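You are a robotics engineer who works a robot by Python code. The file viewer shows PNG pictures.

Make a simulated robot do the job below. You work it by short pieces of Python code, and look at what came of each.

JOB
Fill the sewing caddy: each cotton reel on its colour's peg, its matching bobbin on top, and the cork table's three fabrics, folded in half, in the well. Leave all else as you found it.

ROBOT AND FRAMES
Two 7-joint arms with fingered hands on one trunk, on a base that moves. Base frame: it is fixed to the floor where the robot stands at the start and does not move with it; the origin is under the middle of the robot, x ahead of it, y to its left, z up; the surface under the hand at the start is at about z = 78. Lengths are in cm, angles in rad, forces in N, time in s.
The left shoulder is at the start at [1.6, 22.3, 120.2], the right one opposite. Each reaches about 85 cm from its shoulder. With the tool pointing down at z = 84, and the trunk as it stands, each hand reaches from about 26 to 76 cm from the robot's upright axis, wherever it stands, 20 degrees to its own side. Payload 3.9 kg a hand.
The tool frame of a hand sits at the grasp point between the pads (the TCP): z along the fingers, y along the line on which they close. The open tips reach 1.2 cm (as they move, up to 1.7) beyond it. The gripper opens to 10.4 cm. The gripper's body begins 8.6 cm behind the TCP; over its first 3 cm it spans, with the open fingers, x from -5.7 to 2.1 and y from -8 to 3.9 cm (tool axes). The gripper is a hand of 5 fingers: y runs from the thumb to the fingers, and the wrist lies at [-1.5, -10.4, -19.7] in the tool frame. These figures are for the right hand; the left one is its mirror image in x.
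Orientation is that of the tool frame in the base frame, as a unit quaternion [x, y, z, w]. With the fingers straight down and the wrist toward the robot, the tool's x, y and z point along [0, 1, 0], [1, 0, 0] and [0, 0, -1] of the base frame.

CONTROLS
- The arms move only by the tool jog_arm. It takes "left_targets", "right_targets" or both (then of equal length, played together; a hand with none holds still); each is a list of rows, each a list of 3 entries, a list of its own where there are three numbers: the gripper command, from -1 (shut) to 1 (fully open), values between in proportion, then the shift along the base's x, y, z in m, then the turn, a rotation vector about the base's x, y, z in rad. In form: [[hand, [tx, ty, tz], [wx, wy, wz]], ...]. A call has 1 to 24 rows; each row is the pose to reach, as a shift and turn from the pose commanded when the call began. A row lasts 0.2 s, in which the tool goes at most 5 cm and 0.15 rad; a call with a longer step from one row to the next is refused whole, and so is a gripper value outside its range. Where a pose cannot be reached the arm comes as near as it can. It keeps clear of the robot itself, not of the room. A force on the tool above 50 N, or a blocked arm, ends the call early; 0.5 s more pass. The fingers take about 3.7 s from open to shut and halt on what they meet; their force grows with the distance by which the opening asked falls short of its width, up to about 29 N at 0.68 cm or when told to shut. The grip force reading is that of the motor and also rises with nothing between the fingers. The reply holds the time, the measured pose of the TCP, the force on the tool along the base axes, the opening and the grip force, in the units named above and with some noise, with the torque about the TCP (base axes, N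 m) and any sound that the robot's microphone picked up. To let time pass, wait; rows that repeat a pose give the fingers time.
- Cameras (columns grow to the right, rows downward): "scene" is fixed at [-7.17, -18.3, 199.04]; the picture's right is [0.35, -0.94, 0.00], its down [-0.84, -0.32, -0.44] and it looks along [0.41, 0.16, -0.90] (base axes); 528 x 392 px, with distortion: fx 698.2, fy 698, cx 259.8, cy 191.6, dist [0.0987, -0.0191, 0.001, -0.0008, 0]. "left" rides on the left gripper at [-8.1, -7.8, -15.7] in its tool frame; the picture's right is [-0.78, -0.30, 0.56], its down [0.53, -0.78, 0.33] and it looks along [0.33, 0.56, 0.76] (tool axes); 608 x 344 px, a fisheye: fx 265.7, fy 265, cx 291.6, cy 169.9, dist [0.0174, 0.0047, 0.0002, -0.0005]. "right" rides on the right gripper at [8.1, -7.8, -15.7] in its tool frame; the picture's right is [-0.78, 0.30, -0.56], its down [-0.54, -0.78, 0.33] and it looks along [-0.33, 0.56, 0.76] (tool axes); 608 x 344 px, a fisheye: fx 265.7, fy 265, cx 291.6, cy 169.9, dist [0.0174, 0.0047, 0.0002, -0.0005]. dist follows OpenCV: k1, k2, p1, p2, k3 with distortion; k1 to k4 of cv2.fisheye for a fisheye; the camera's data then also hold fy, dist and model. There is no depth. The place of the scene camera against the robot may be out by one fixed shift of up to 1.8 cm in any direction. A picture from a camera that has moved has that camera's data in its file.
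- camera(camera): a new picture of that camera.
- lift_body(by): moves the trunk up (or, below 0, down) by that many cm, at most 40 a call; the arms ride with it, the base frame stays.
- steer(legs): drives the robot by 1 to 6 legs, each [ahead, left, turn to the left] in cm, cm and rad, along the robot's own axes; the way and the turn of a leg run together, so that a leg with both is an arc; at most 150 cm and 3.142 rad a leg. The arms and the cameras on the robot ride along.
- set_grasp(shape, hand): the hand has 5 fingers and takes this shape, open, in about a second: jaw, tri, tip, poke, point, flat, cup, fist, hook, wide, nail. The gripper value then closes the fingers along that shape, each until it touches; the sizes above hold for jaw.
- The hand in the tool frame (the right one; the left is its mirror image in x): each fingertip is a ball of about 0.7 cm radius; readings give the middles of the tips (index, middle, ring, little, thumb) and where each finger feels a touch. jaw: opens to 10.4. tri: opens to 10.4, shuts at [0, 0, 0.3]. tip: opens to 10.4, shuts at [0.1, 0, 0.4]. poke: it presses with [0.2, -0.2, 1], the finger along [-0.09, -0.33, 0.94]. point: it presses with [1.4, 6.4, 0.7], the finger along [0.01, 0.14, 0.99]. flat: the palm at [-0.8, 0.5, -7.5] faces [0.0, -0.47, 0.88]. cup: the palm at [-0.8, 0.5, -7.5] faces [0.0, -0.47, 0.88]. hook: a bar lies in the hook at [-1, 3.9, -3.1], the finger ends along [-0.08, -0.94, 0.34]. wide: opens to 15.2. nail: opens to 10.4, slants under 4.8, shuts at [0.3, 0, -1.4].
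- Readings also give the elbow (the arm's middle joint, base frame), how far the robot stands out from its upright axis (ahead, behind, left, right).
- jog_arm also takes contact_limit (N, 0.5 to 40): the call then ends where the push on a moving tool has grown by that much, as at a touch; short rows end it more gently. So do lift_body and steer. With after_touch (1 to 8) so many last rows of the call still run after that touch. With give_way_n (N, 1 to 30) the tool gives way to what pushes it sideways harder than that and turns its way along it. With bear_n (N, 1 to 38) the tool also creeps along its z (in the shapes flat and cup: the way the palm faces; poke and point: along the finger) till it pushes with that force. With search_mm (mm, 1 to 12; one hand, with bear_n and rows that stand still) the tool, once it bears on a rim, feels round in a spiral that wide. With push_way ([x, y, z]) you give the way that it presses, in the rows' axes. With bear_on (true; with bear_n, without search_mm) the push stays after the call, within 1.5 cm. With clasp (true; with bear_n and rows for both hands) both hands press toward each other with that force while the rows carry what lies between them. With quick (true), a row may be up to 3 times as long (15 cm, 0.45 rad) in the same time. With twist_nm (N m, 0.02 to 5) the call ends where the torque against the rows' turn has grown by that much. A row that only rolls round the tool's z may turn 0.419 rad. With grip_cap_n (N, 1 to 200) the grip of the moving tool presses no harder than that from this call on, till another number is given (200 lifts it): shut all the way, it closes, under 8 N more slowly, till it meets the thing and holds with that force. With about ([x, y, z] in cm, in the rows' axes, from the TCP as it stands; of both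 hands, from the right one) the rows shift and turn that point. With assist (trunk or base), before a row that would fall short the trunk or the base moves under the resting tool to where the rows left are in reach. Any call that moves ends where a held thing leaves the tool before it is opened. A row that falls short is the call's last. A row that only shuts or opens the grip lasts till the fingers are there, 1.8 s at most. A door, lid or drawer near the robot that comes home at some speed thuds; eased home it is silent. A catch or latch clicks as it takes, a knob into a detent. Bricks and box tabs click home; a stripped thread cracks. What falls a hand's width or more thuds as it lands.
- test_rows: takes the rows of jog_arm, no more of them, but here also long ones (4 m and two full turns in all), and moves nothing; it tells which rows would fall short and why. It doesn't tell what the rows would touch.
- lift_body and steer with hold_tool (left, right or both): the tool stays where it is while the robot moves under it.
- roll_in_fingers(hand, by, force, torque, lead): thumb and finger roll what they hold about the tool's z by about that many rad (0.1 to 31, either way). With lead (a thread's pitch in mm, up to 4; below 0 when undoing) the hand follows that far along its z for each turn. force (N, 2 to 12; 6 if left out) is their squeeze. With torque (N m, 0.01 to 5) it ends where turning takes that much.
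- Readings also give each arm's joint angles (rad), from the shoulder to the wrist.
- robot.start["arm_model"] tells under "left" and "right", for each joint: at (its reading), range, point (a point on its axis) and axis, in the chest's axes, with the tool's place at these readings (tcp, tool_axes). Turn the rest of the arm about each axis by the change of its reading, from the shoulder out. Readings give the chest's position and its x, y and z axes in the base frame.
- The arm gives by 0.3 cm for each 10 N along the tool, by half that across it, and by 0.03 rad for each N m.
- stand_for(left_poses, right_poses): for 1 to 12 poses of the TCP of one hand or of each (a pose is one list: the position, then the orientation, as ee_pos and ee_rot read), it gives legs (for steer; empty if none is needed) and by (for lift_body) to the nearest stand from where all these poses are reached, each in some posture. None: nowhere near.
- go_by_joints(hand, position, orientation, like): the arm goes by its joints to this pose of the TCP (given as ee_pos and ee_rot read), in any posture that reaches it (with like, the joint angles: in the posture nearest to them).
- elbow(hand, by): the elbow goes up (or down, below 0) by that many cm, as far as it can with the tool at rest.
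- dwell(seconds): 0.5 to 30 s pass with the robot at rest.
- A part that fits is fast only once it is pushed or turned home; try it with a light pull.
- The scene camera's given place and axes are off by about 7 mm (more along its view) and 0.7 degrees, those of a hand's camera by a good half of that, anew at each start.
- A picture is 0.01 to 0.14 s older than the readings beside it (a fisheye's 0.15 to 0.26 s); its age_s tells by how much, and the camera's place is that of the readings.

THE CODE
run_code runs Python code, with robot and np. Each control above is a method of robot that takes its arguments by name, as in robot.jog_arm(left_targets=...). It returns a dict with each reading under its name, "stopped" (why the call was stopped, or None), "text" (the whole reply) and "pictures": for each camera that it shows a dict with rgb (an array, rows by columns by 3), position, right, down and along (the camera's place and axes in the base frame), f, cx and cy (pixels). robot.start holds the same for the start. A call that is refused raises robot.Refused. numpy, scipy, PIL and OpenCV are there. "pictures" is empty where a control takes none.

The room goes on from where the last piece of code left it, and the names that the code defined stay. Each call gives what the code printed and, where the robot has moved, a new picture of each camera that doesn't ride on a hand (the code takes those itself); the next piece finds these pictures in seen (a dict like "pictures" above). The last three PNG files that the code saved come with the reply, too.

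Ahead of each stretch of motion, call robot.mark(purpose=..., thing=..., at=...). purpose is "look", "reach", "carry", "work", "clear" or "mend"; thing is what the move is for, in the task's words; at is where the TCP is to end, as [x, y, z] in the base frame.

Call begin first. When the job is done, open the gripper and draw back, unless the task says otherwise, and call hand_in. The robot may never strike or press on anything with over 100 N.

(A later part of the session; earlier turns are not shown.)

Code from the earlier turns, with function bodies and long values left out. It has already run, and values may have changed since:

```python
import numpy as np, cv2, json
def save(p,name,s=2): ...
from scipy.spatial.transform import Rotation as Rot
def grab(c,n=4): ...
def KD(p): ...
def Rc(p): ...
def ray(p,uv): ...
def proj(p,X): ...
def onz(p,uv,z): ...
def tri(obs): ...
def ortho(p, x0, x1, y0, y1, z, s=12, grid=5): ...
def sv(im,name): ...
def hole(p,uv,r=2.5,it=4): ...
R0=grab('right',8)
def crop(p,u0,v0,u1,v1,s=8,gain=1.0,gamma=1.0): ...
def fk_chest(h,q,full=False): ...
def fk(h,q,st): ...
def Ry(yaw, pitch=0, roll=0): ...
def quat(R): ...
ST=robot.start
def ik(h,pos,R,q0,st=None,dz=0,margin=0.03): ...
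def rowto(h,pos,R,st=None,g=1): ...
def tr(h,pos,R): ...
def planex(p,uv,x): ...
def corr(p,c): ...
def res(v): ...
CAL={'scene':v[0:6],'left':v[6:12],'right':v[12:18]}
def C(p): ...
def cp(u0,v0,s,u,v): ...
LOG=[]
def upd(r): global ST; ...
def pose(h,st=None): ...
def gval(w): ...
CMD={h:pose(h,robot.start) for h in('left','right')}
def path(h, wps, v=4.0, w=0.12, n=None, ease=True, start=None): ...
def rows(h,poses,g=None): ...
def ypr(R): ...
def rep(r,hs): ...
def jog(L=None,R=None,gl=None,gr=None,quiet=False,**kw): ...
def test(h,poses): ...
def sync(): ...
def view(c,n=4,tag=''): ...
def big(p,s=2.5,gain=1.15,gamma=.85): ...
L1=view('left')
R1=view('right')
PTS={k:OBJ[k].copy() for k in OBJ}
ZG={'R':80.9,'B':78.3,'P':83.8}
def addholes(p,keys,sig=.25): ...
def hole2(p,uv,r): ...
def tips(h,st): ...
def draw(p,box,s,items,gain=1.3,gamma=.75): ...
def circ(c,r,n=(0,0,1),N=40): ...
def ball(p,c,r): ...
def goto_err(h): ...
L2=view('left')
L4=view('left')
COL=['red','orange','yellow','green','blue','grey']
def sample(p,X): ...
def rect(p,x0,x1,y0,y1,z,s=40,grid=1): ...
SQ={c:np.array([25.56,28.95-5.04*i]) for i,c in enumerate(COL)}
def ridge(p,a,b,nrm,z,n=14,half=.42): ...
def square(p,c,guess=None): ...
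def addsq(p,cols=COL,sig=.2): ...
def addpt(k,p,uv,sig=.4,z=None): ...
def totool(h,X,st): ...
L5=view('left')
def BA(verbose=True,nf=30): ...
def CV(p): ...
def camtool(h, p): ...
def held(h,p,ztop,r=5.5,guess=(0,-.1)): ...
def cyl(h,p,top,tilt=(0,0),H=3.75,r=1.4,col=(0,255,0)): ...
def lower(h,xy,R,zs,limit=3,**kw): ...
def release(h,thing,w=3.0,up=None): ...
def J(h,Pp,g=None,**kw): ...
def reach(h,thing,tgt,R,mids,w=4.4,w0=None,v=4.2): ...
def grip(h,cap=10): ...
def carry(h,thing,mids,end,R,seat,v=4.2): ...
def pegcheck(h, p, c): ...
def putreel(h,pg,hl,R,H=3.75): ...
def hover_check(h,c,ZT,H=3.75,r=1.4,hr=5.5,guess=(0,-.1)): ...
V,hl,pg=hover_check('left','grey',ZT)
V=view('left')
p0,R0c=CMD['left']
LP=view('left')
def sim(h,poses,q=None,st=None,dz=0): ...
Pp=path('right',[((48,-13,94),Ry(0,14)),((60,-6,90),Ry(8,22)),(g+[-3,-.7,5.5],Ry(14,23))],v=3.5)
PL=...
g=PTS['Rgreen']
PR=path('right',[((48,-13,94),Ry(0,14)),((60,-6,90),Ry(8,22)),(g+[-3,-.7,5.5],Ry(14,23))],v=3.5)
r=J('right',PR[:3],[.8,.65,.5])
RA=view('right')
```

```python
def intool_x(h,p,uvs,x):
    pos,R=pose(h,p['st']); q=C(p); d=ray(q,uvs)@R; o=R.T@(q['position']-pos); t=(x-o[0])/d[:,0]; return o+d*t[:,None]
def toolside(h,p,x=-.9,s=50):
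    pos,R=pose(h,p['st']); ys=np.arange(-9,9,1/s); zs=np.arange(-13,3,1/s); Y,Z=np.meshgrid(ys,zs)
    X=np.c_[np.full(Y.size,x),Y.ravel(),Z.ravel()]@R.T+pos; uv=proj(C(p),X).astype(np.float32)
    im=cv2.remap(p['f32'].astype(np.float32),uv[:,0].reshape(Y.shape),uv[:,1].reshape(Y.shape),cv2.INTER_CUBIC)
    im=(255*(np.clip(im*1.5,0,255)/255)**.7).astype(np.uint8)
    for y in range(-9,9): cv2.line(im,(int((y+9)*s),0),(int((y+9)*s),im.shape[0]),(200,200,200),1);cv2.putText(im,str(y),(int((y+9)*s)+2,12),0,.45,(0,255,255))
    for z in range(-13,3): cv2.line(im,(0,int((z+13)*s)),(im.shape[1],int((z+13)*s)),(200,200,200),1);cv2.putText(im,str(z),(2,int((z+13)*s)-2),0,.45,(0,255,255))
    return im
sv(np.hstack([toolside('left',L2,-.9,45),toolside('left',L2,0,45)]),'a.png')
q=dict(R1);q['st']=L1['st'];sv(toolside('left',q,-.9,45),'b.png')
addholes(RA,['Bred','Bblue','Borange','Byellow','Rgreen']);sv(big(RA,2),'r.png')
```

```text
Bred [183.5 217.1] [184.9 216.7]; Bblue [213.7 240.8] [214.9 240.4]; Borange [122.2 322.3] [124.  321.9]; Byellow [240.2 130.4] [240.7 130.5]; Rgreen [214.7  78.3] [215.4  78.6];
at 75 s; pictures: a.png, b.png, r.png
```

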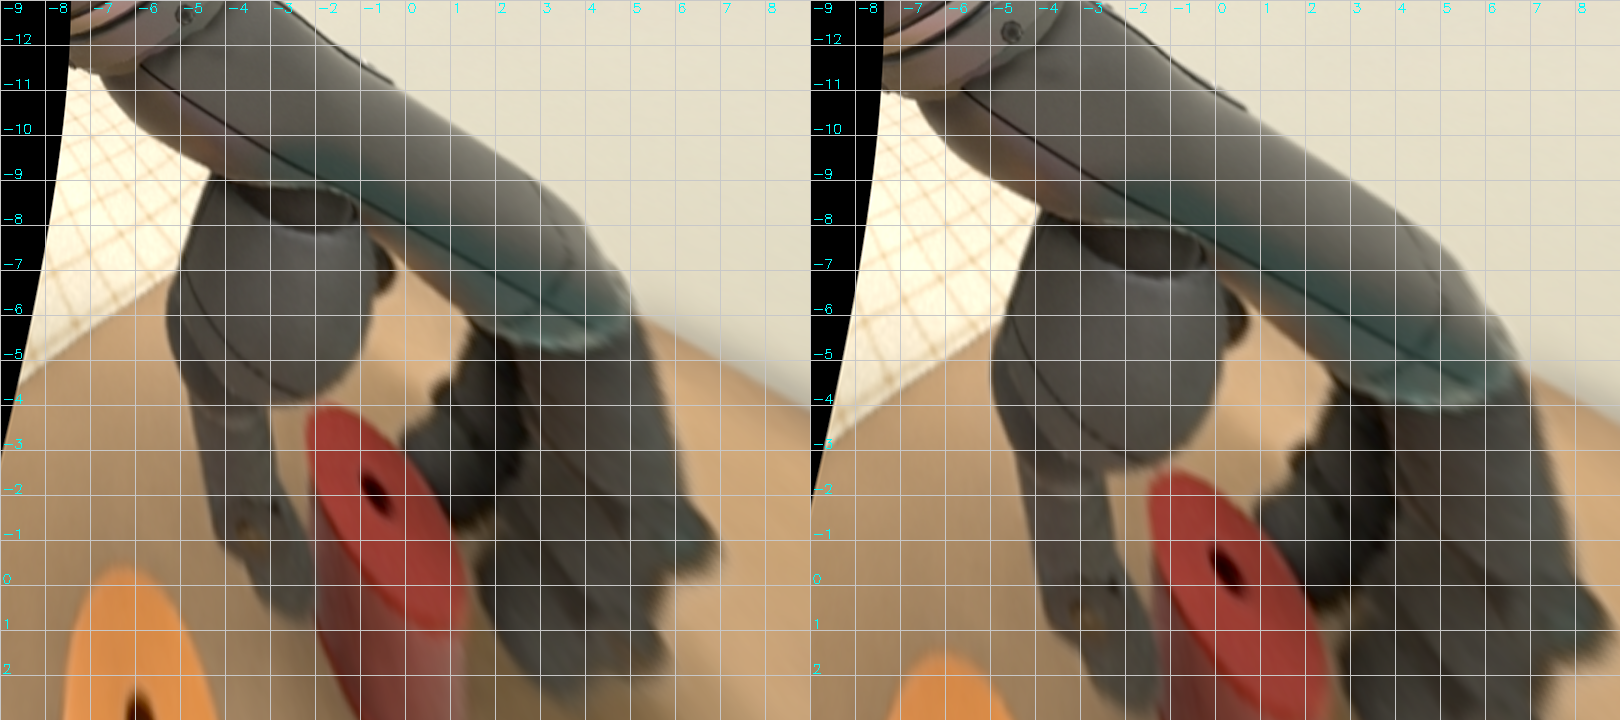

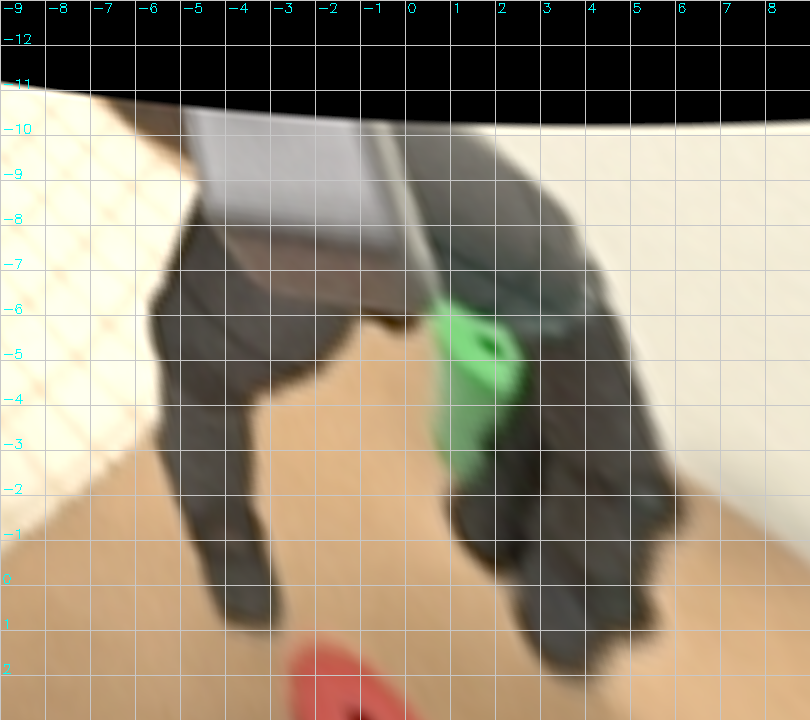

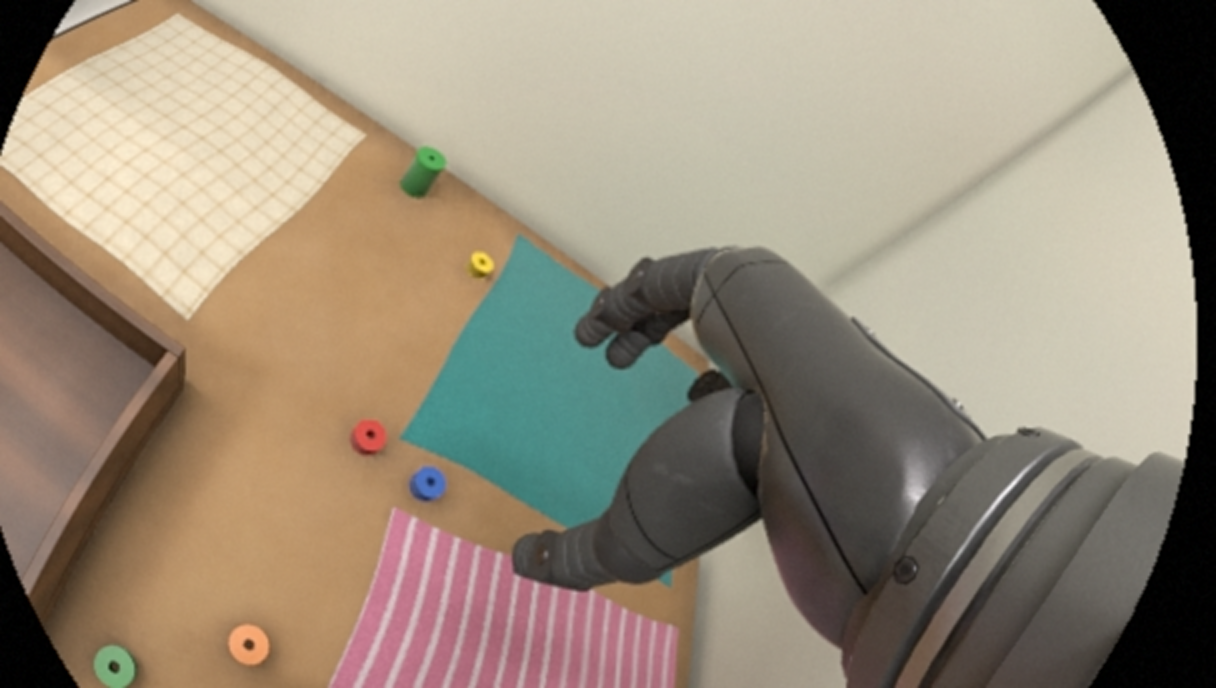

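```python
BA(False);g=PTS['Rgreen'];print(g,CAL['right'].round(3))
pgn=PTS['Pgreen']
def Rt(psi,a,az=0): return Rot.from_euler('z',az,degrees=True).as_matrix()@Rot.from_euler('y',-a,degrees=True).as_matrix()@Ry(psi)
for y,pt in [(35,25),(45,25),(50,25),(60,25),(45,20),(70,25)]:
    Pp=[(np.array([60,-5,90.]),Ry(15,pt)),(np.array([45,10,90.]),Ry(35,pt)),(np.r_[pgn[:2],88.3],Ry(y,pt)),(np.r_[pgn[:2],82],Ry(y,pt))]
    s=sim('right',path('right',Pp));print(y,pt,test('right',Pp),s[-1][0].round(1),s[-1][2].round(2),min(a[0][1] for a in s).round(1))
for psi,a in [(30,25),(45,25),(50,28),(60,30)]:
    print(psi,a,test('right',[(g+[-5,0,6],Rt(psi,a)),(g+[0,0,-.8],Rt(psi,a))]))
```

```text
[73.36212608 -2.92920539 81.38368305] [-0.142 -0.019 -0.195 -0.002  0.005  0.009]
35 25 every row is in reach [ -2.3 -23.1  87.6] [-0.12  0.08 -1.09  2.04 -0.6  -0.93  0.54] -28.7
45 25 every row is in reach [  0.1 -25.4  87.6] [-0.05  0.15 -1.07  2.07 -0.33 -0.87  0.37] -28.7
50 25 every row is in reach [  1.6 -26.6  87.7] [-0.01  0.19 -1.06  2.08 -0.19 -0.84  0.28] -28.7
60 25 every row is in reach [  5.2 -28.7  88.2] [ 0.1   0.25 -1.07  2.07  0.09 -0.8   0.12] -28.7
45 20 every row is in reach [  2.1 -24.6  87.5] [ 0.01  0.13 -1.09  2.08 -0.27 -1.01  0.36] -28.6
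70 25 every row is in reach [  9.  -30.5  89.3] [ 0.23  0.31 -1.09  2.03  0.39 -0.76 -0.05] -30.5
30 25 every row is in reach
45 25 right hand would fall short: row 2 (row 2: the arm is stretched; short by 0.5 cm and 0.0 rad; the last pose is in reach with the trunk moved by -10.0 cm; with assist the robot looks for a place from which the rows are in reach)
50 28 right hand would fall short: row 2 (row 2: the arm is stretched; short by 0.5 cm and 0.0 rad; the last pose is in reach with the trunk moved by -10.0 cm; with assist the robot looks for a place from which the rows are in reach)
60 30 right hand would fall short: row 2 (row 2: the arm is stretched; short by 1.2 cm and 0.0 rad; the last pose is in reach with the trunk moved by -10.0 cm; with assist the robot looks for a place from which the rows are in reach)
at 75 s; pictures: scene
```

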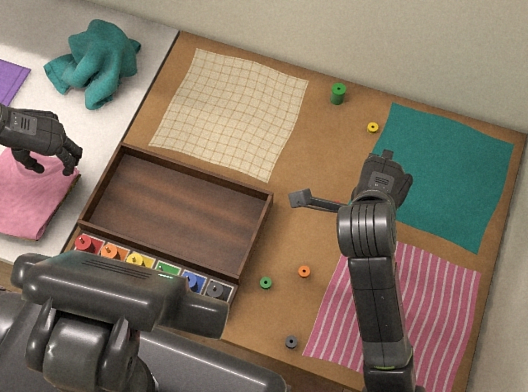

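```python
RG=Ry(14,21);fw=np.array([np.cos(np.radians(14)),np.sin(np.radians(14)),0])
PR=path('right',[((60,-6,90),Ry(8,20)),(g-1.0*fw+[0,0,4.2],RG)],v=3.8)
print(test('right',PR))
r=J('right',PR,np.linspace(.3,gval(4.0),len(PR)));print(r['stands out'],r['right_fingertips'])
RB=view('right');addholes(RB,['Byellow','Rgreen']);sv(big(RB),'r.png')
```

```text
every row is in reach
right pos [72.46, -3.31, 85.56] ypr [13.9 20.7  0.3] F [0.0, 0.0, -0.8] open 3.88 gf 0.0 elb [29.0, -21.6, 102.1] q [0.96, 0.019, -0.719, 0.777, 0.241, -0.597, 0.398]
  t 77.2 stopped: None {"right joints allow a turn about the tool's z of": [0.873, -0.349]} chest [-2.27, 0.24, 120.29]
[78.0, 36.0, 62.0, 29.0] [[0.9, 2.67, 0.38], [-0.92, 2.66, 0.42], [-2.51, -0.64, -5.49], [-3.58, -0.8, -6.22], [-0.05, -2.78, 0.28]]
Byellow [302.6 332.7] [302.7 333.1]; Rgreen [259.2 231. ] [259.6 230.8];
at 77 s; pictures: scene, r.png
```

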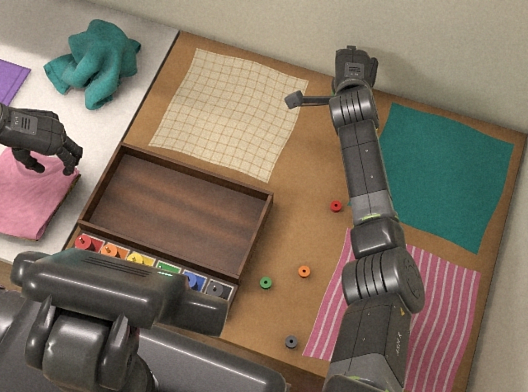

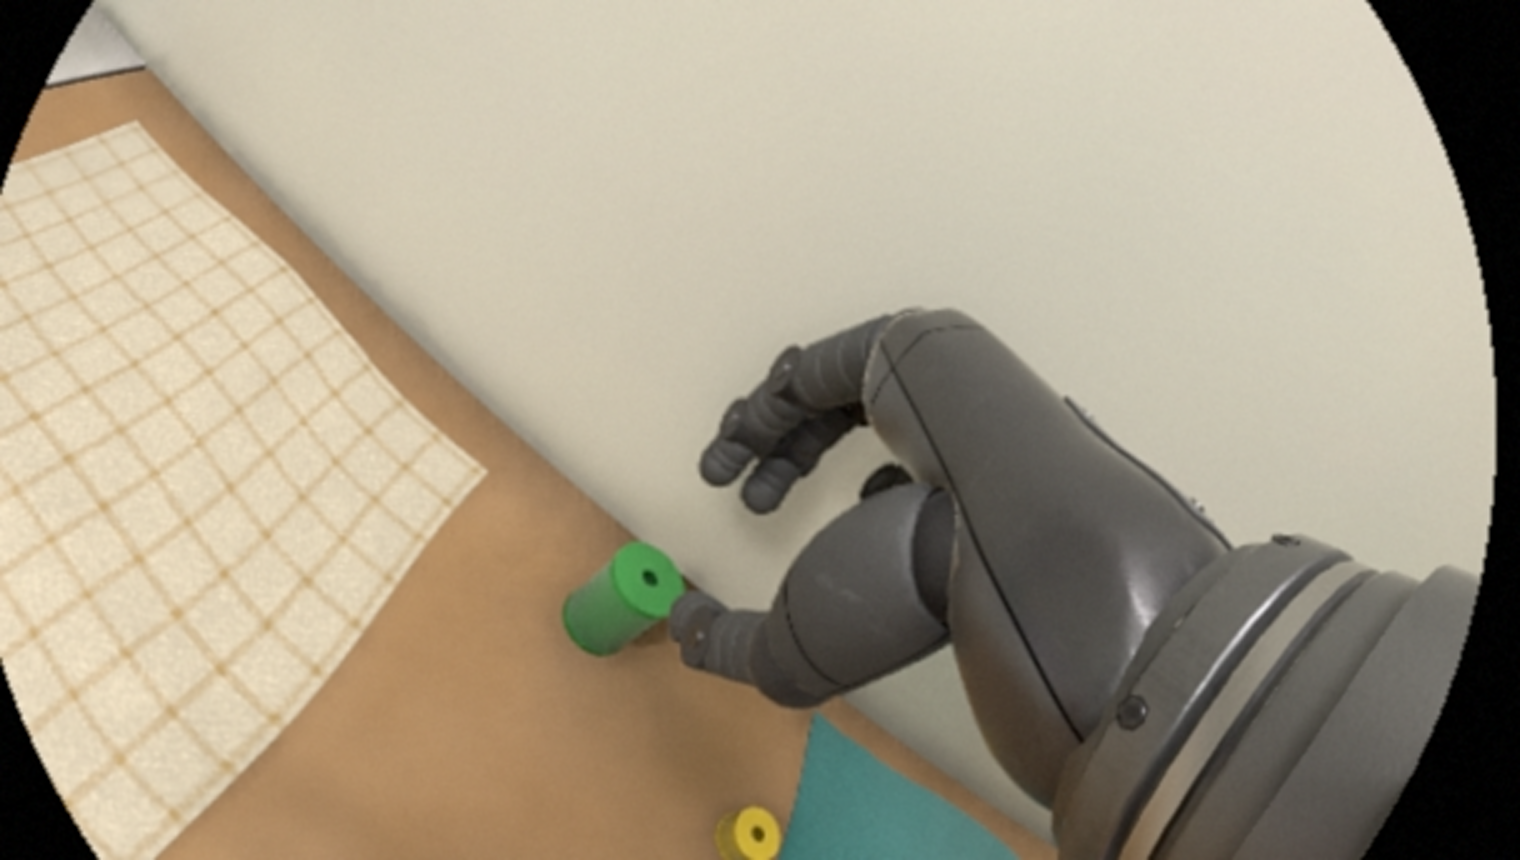

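```python
BA(False);g=PTS['Rgreen'];print(g,ZG,onz(C(RB),np.array([(400,330),(600,505)])/2.5,77.6).round(1))
b=goto_err('right');print(b)
t=g-.45*fw+[0,b[1],0]
Pp=[(t-.25*fw+[0,0,2.9],RG),(t+[0,0,1.6],RG),(t+[0,0,.5],RG),(t+[0,0,-.4],RG),(t+[0,0,-1.05],RG)]
r=J('right',Pp,contact_limit=3)
RC=view('right')
it=[(circ(g,1.4),(0,255,255)),(circ(g-[0,0,3.75],1.4),(0,255,255))]
sv(draw(RC,(210,130,380,290),6,it),'r.png');print(totool('right',g,ST))
```

```text
[73.3611599  -2.92342863 81.39025335] {'R': 81.38634606327648, 'B': 78.75458460458424, 'P': 84.64679909812854, 'Q': 79.25358134930278} [[78.3 11.1 77.6]
 [78.5 -0.5 77.6]]
[-0.06816964  0.13887271  0.02368305]
right pos [72.96, -2.98, 80.37] ypr [13.9 20.9  0.2] F [-0.5, 0.0, -0.2] open 3.97 gf 0.1 elb [29.7, -19.1, 103.5] q [1.016, -0.051, -0.853, 0.473, 0.284, -0.365, 0.464]
  t 80.4 stopped: None {"right joints allow a turn about the tool's z of": [0.524, 0.0]} chest [-2.24, 0.25, 120.2]
[-0.03802497  0.74004025 -0.80990186]
at 80 s; pictures: scene, r.png
```

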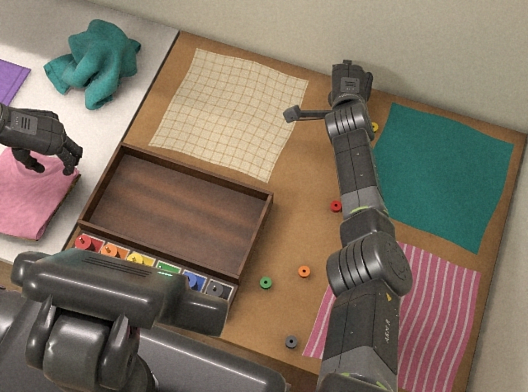

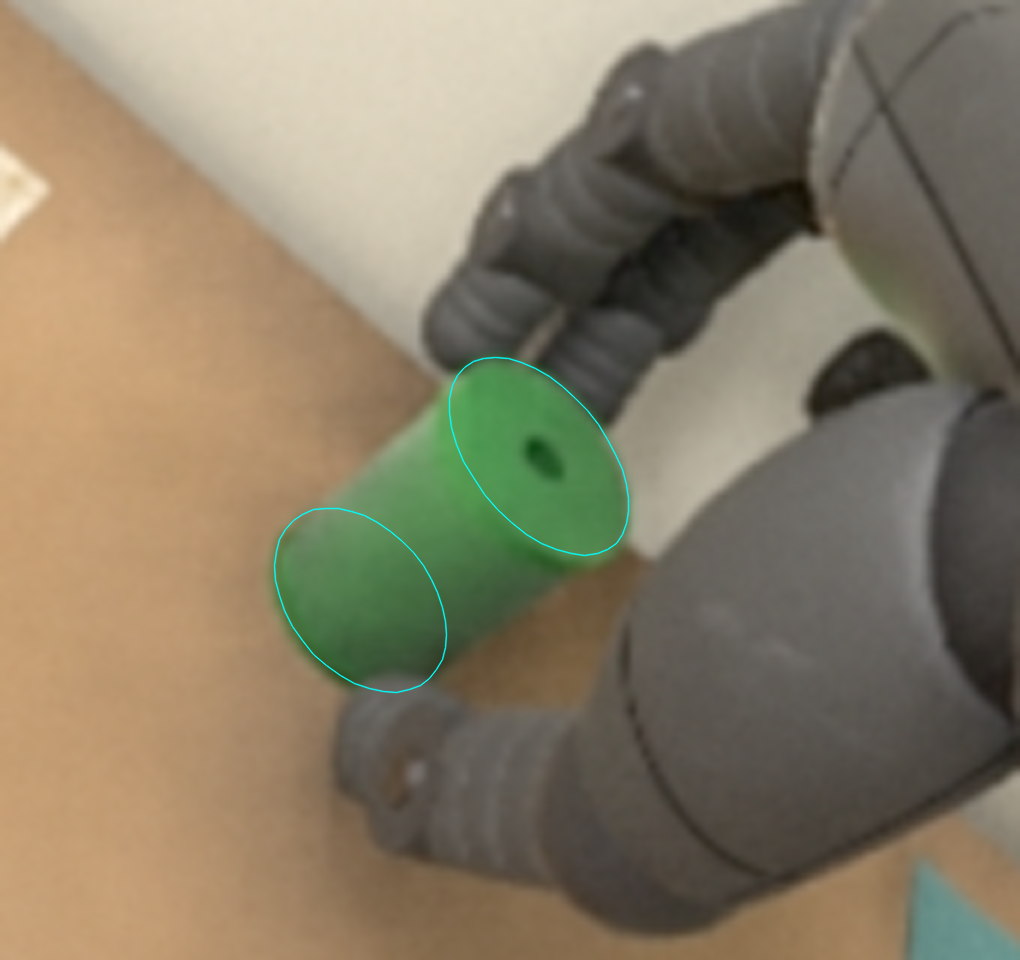

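```python
t=CMD['right'][0]+.22*fw
r=J('right',[(t,RG),(t,RG)],[gval(3.3),-1],grip_cap_n=9)
print(r['right_fingertips'])
RD_=view('right')
sv(draw(RD_,(210,130,380,290),6,it),'r.png')
```

```text
right pos [73.17, -2.94, 80.4] ypr [13.9 20.8  0.2] F [-0.5, -0.7, -0.2] open 2.23 gf 6.9 elb [29.9, -18.7, 103.9] q [1.031, -0.065, -0.855, 0.433, 0.307, -0.347, 0.445]
  t 82.3 stopped: None {'right_touch': [[0.83, 1.4, 0.18], [-0.6, 1.0, 0.17], None, None, [0.14, -1.35, 0.41]], "right joints allow a turn about the tool's z of": [0.524, 0.0]} chest [-2.25, 0.25, 120.2]
[[0.92, 1.87, 0.41], [-0.94, 1.51, 0.29], [-2.43, -0.72, -5.87], [-3.59, -0.65, -6.58], [-0.05, -2.0, 0.3]]
at 82 s; pictures: scene, r.png
```

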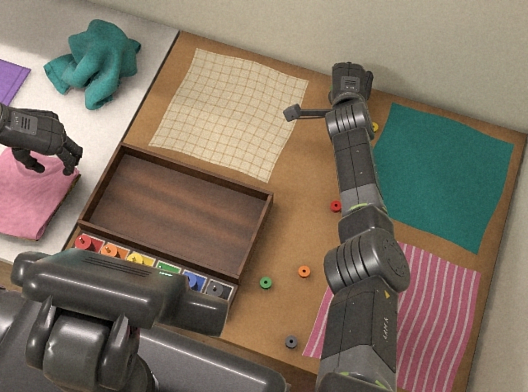

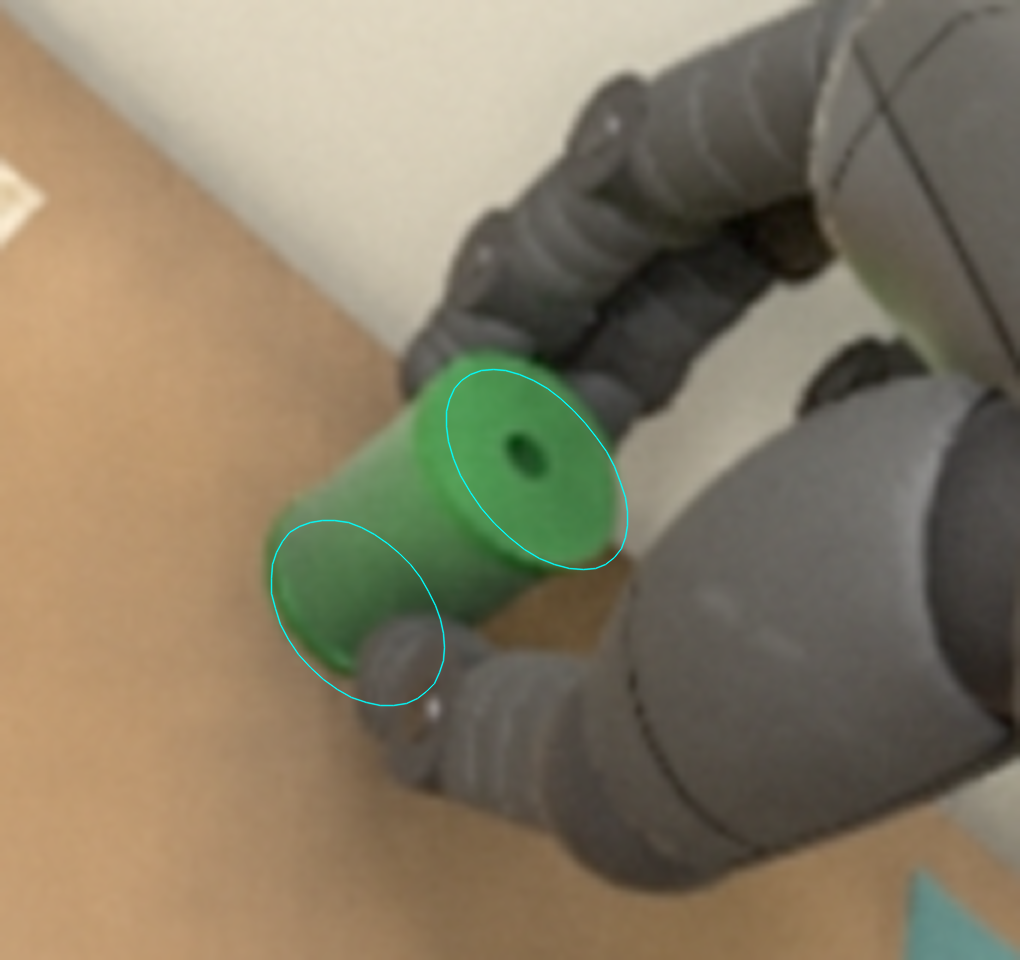

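```python
p0,R0c=CMD['right']
robot.mark(purpose='carry',thing='green cotton reel',at=[25.5,14,82])
Pp=path('right',[(p0+[-1.2,-.2,3.5],RG),((60,2,89),Ry(20,21)),((42,11,89.5),Ry(35,21)),((29,14,89.3),Ry(45,21))],v=4)
s=sim('right',Pp);print(test('right',Pp),[a[0].round(0).tolist() for a in s])
r=J('right',Pp);print(r['right_fingertips'])
RE=view('right');LE=view('left');SE=view('scene')
sv(big(RE),'r.png');sv(crop(LE,320,0,460,110,10,1.2,.8),'l.png');sv(crop(SE,140,215,220,285,12,1.2,.8),'s.png')
```

```text
every row is in reach [[29.0, -21.0, 103.0], [28.0, -23.0, 100.0], [26.0, -24.0, 99.0], [25.0, -25.0, 97.0], [24.0, -26.0, 96.0], [22.0, -26.0, 95.0], [21.0, -26.0, 94.0], [20.0, -26.0, 93.0], [19.0, -25.0, 93.0], [18.0, -25.0, 92.0], [17.0, -25.0, 91.0], [15.0, -25.0, 91.0], [14.0, -25.0, 90.0], [13.0, -25.0, 90.0]]
right pos [29.07, 13.9, 89.26] ypr [45.2 20.7  0. ] F [-0.2, -0.1, -0.1] open 1.89 gf 6.5 elb [16.0, -26.5, 91.0] q [0.461, 0.188, -1.269, 2.18, -0.084, -1.269, 0.663]
  t 86.5 stopped: None {'right_touch': [[0.67, 1.38, 0.33], [-0.38, 1.08, 0.36], None, None, [0.07, -1.3, 0.44]], "right joints allow a turn about the tool's z of": [0.698, -4.538]} chest [-2.42, 0.25, 120.24]
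[[0.82, 1.75, 0.37], [-0.73, 1.38, 0.38], [-2.5, -0.43, -6.63], [-3.71, -0.42, -7.02], [-0.02, -1.92, 0.31]]
at 86 s; pictures: scene, r.png, l.png, s.png
```

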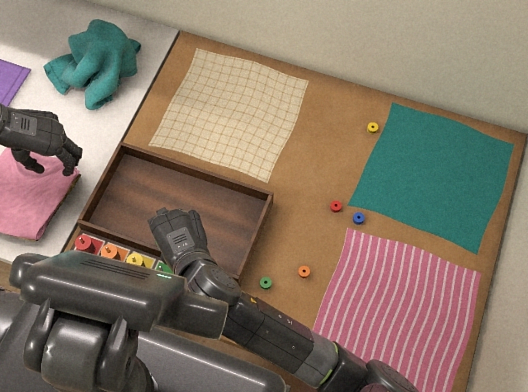

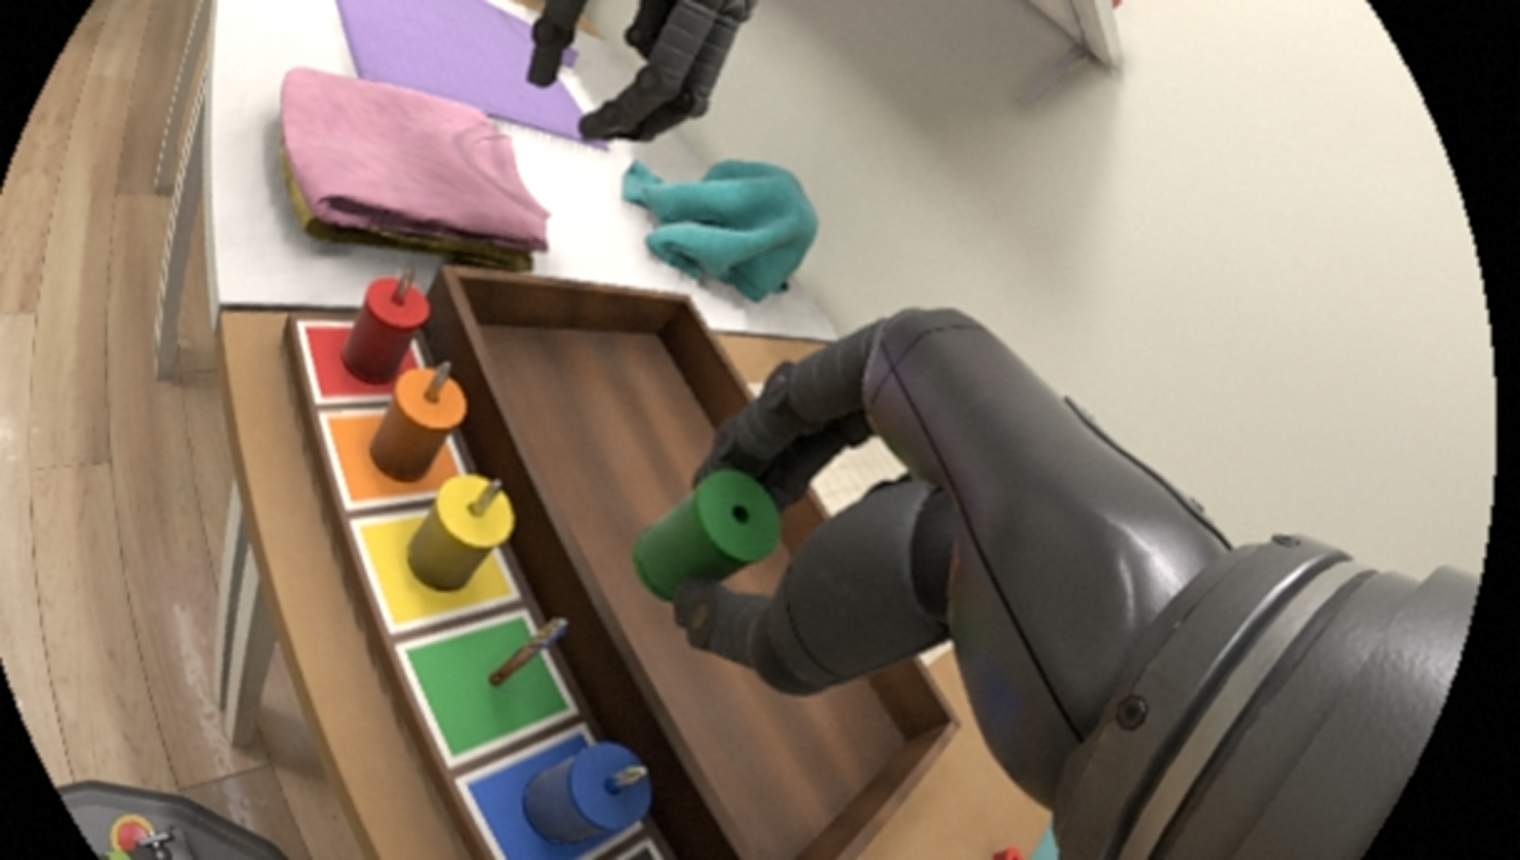

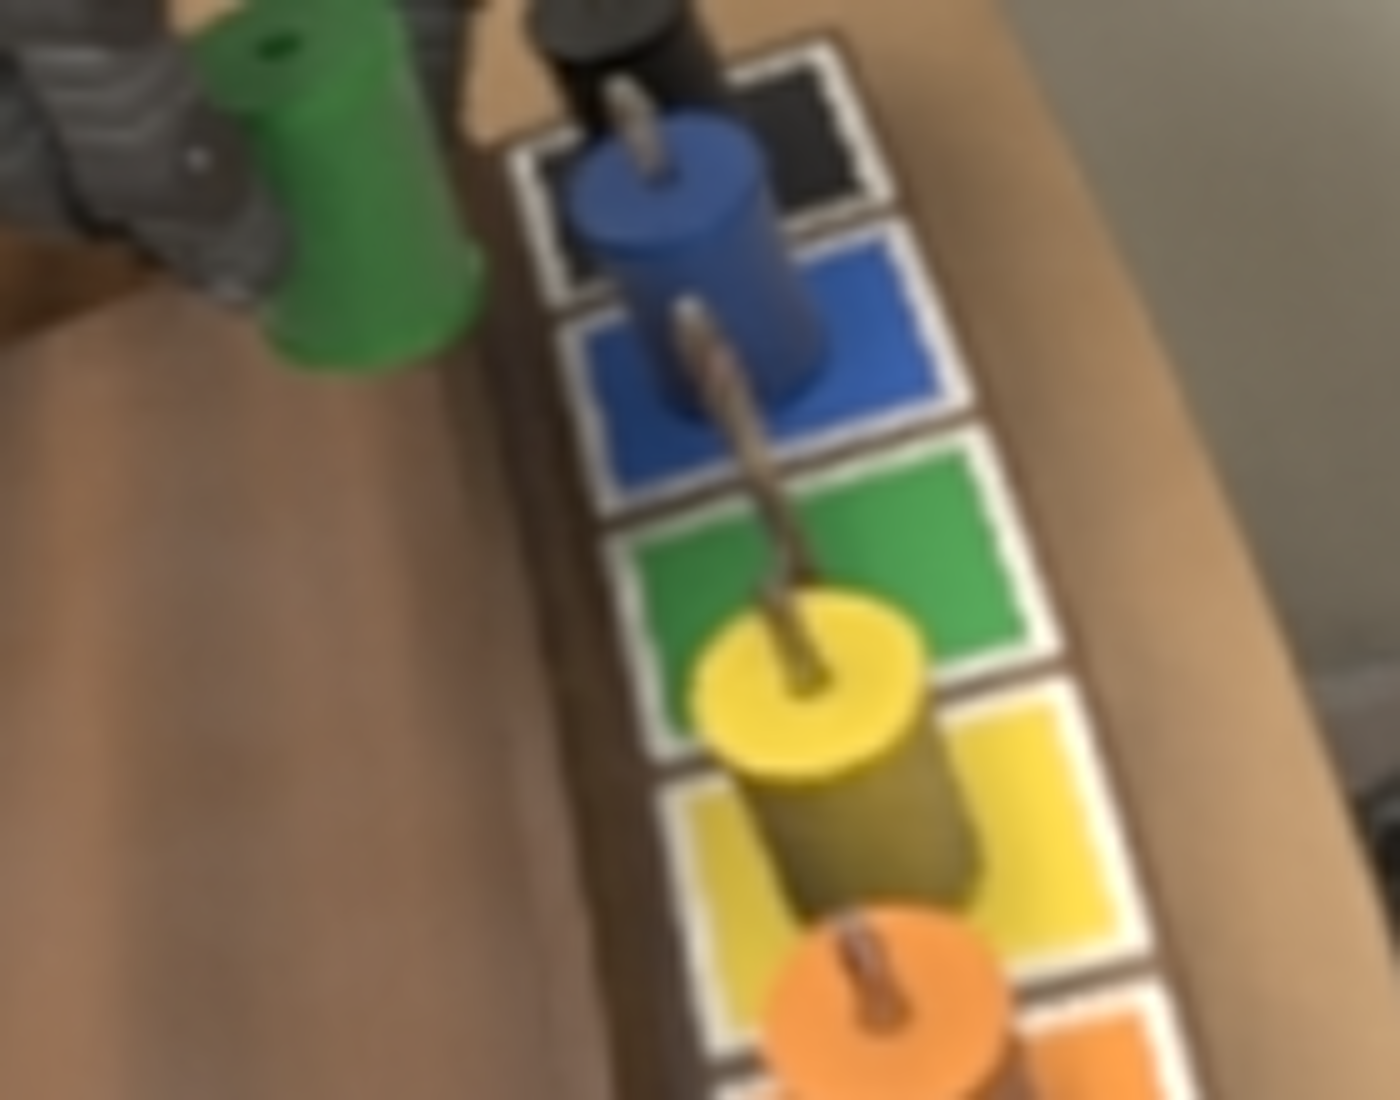

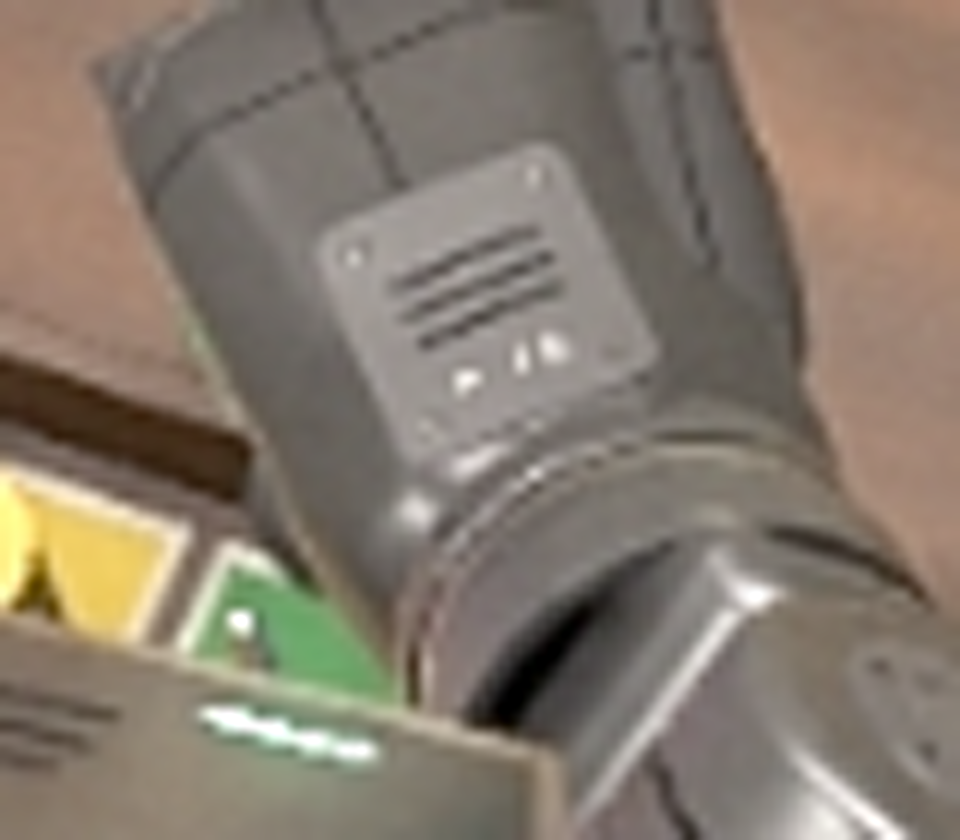

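```python
addsq(RE,['red','orange','yellow','green']);addsq(LE,['red','orange','yellow','green','blue'])
sv(crop(RE,175,175,325,290,10,1.3,.75),'r.png')
it=[(circ(PTS['P'+c],.24),(0,255,255)) for c in COL]
sv(draw(LE,(330,0,420,75),14,it,1.3,.75),'l.png')
```

```text
red none; orange none; yellow none; green none; 
red none; orange none; yellow none; green none; blue none;
at 86 s; pictures: r.png, l.png
```

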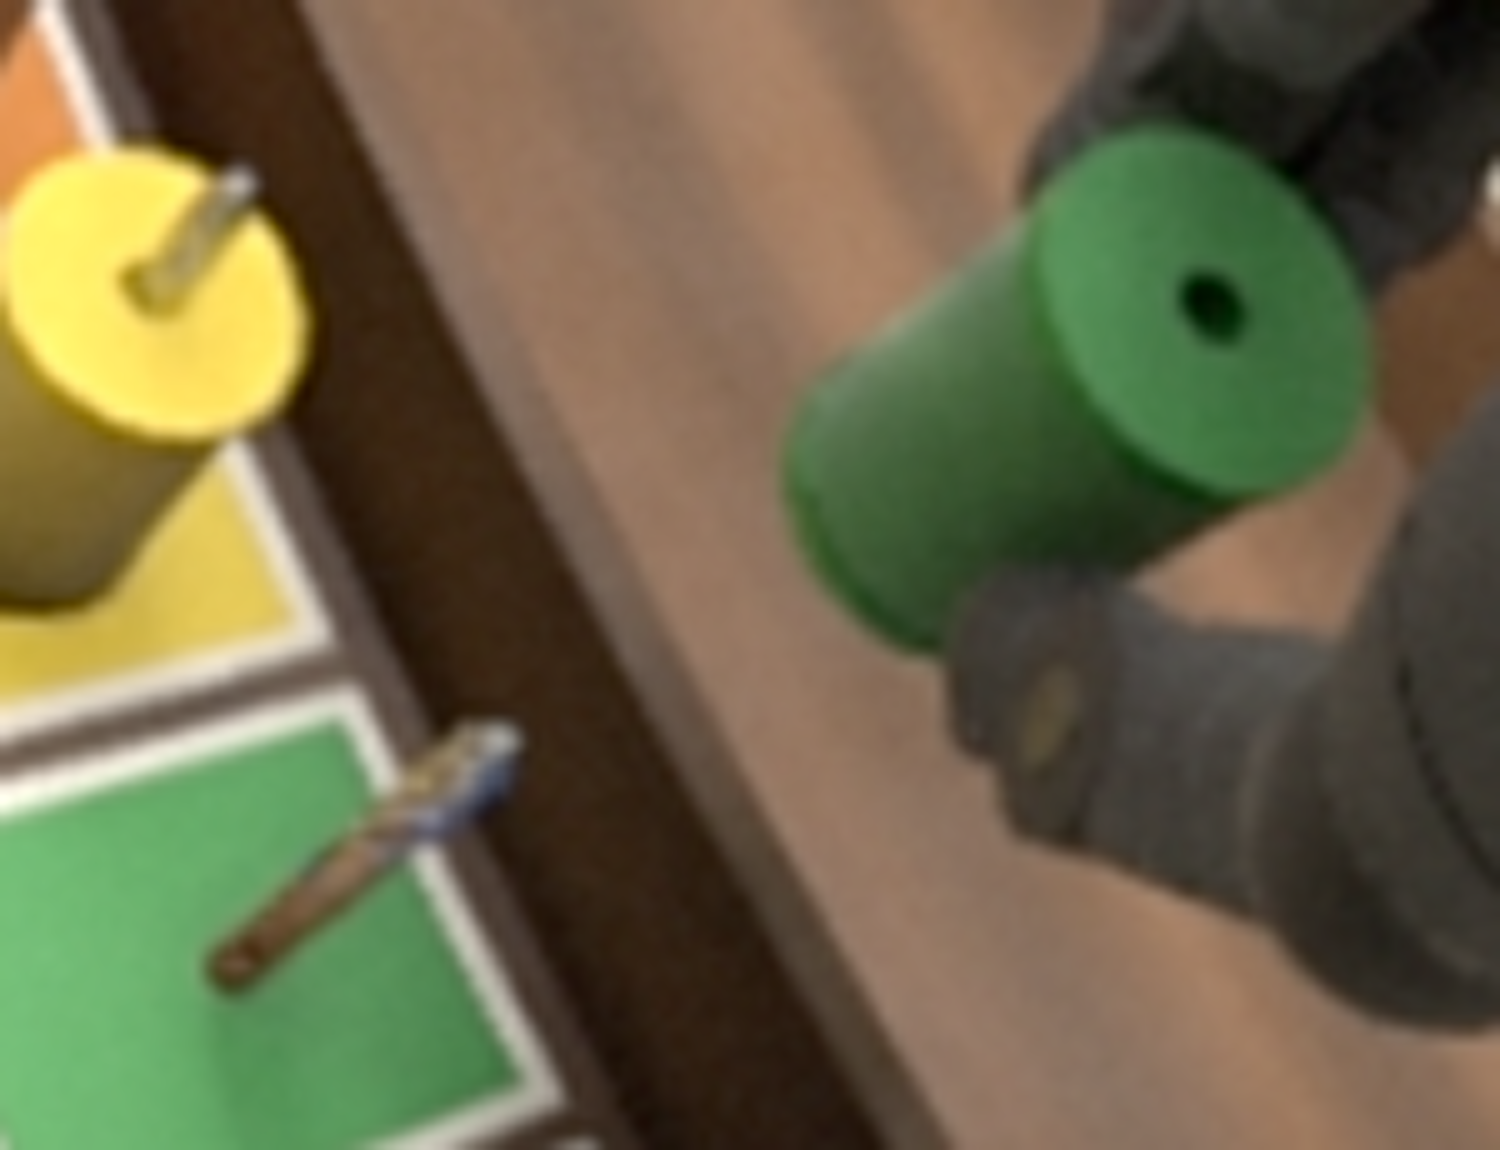

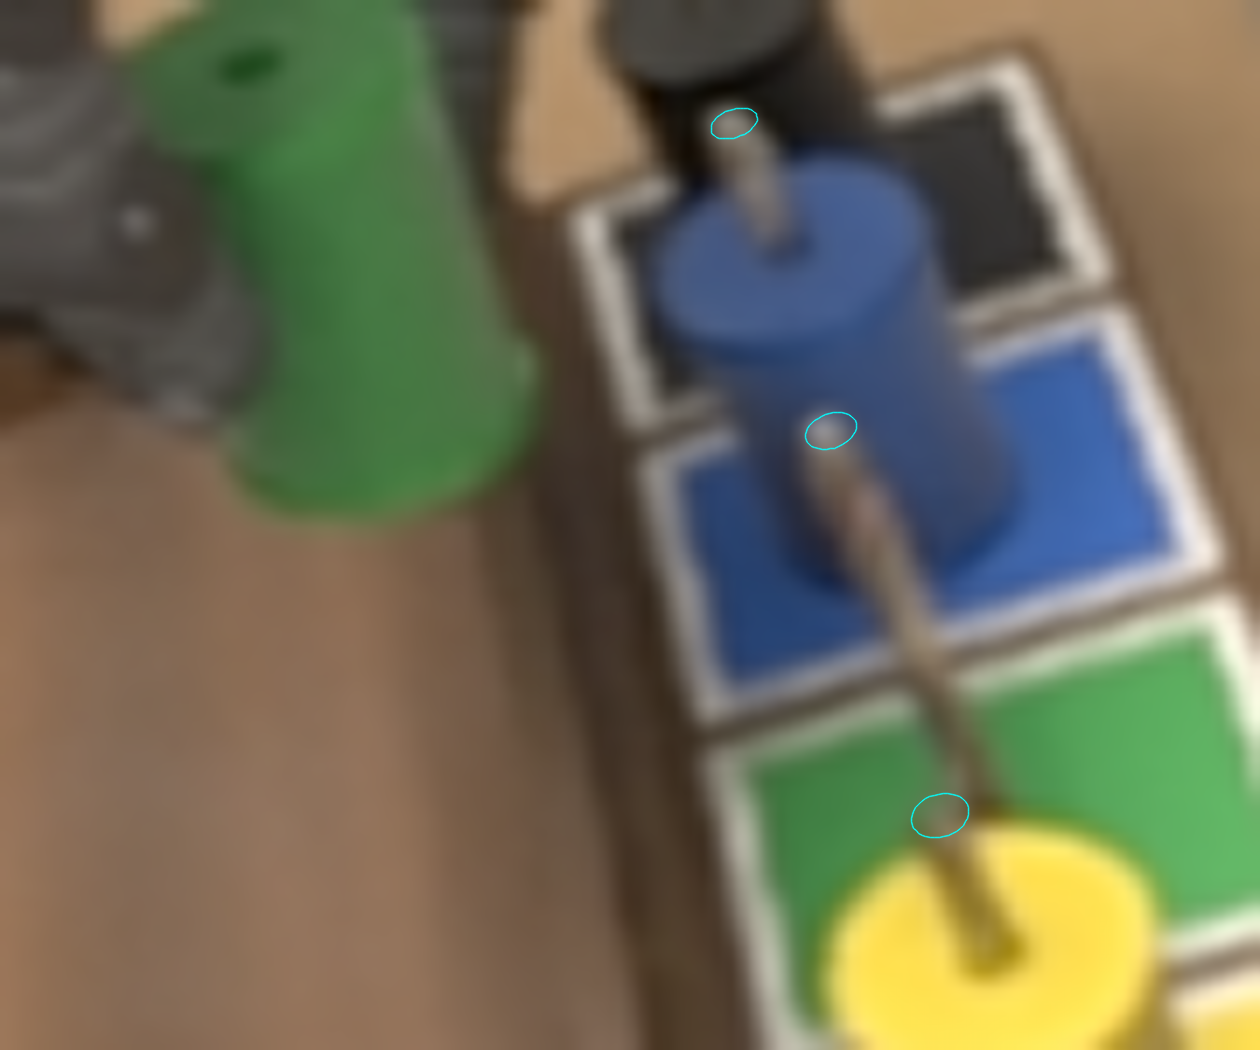

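```python
def board(p,cols=COL,half=.36):
    z=ZG['Q'];off=np.zeros(2);t=np.linspace(-half,half,25)
    for it in range(3):
        o={0:[],1:[]}
        for c in cols:
            ctr=SQ[c]+off
            for ax,hh,ho in((0,2.765,2.18),(1,2.18,2.765)):
                for sg in(1,-1):
                    for s in np.linspace(-.8,.8,9):
                        a=ctr.copy();a[ax]+=sg*hh;a[1-ax]+=s*ho
                        X=np.tile(np.r_[a,z],(len(t),1));X[:,ax]+=t
                        v,ok=sample(p,X)
                        if not ok.all():continue
                        w=v.min(1);pk=w.max();i=w.argmax();lo=max(w[:i+1].min(),w[i:].min())
                        if pk<110 or pk-lo<40:continue
                        ww=np.clip(w-(lo+.35*(pk-lo)),0,None);o[ax].append((ww*t).sum()/ww.sum())
        if min(len(o[0]),len(o[1]))<5: return None,0
        off=off+[np.median(o[0]),np.median(o[1])]
    return off,(len(o[0]),len(o[1]))
for p in(RE,LE):
    for c in COL[:5]:
        off,n=board(p,[c]);print(p['name'],c,off if off is None else off.round(2),n)
sv(rect(RE,21,31,4,34,ZG['Q'],44),'r.png')
```

```text
right red None 0
right orange None 0
right yellow None 0
right green None 0
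right blue None 0
left red [0.04 0.  ] (18, 13)
left orange [0.04 0.  ] (18, 7)
left yellow None 0
left green None 0
left blue None 0
at 86 s; pictures: r.png
```

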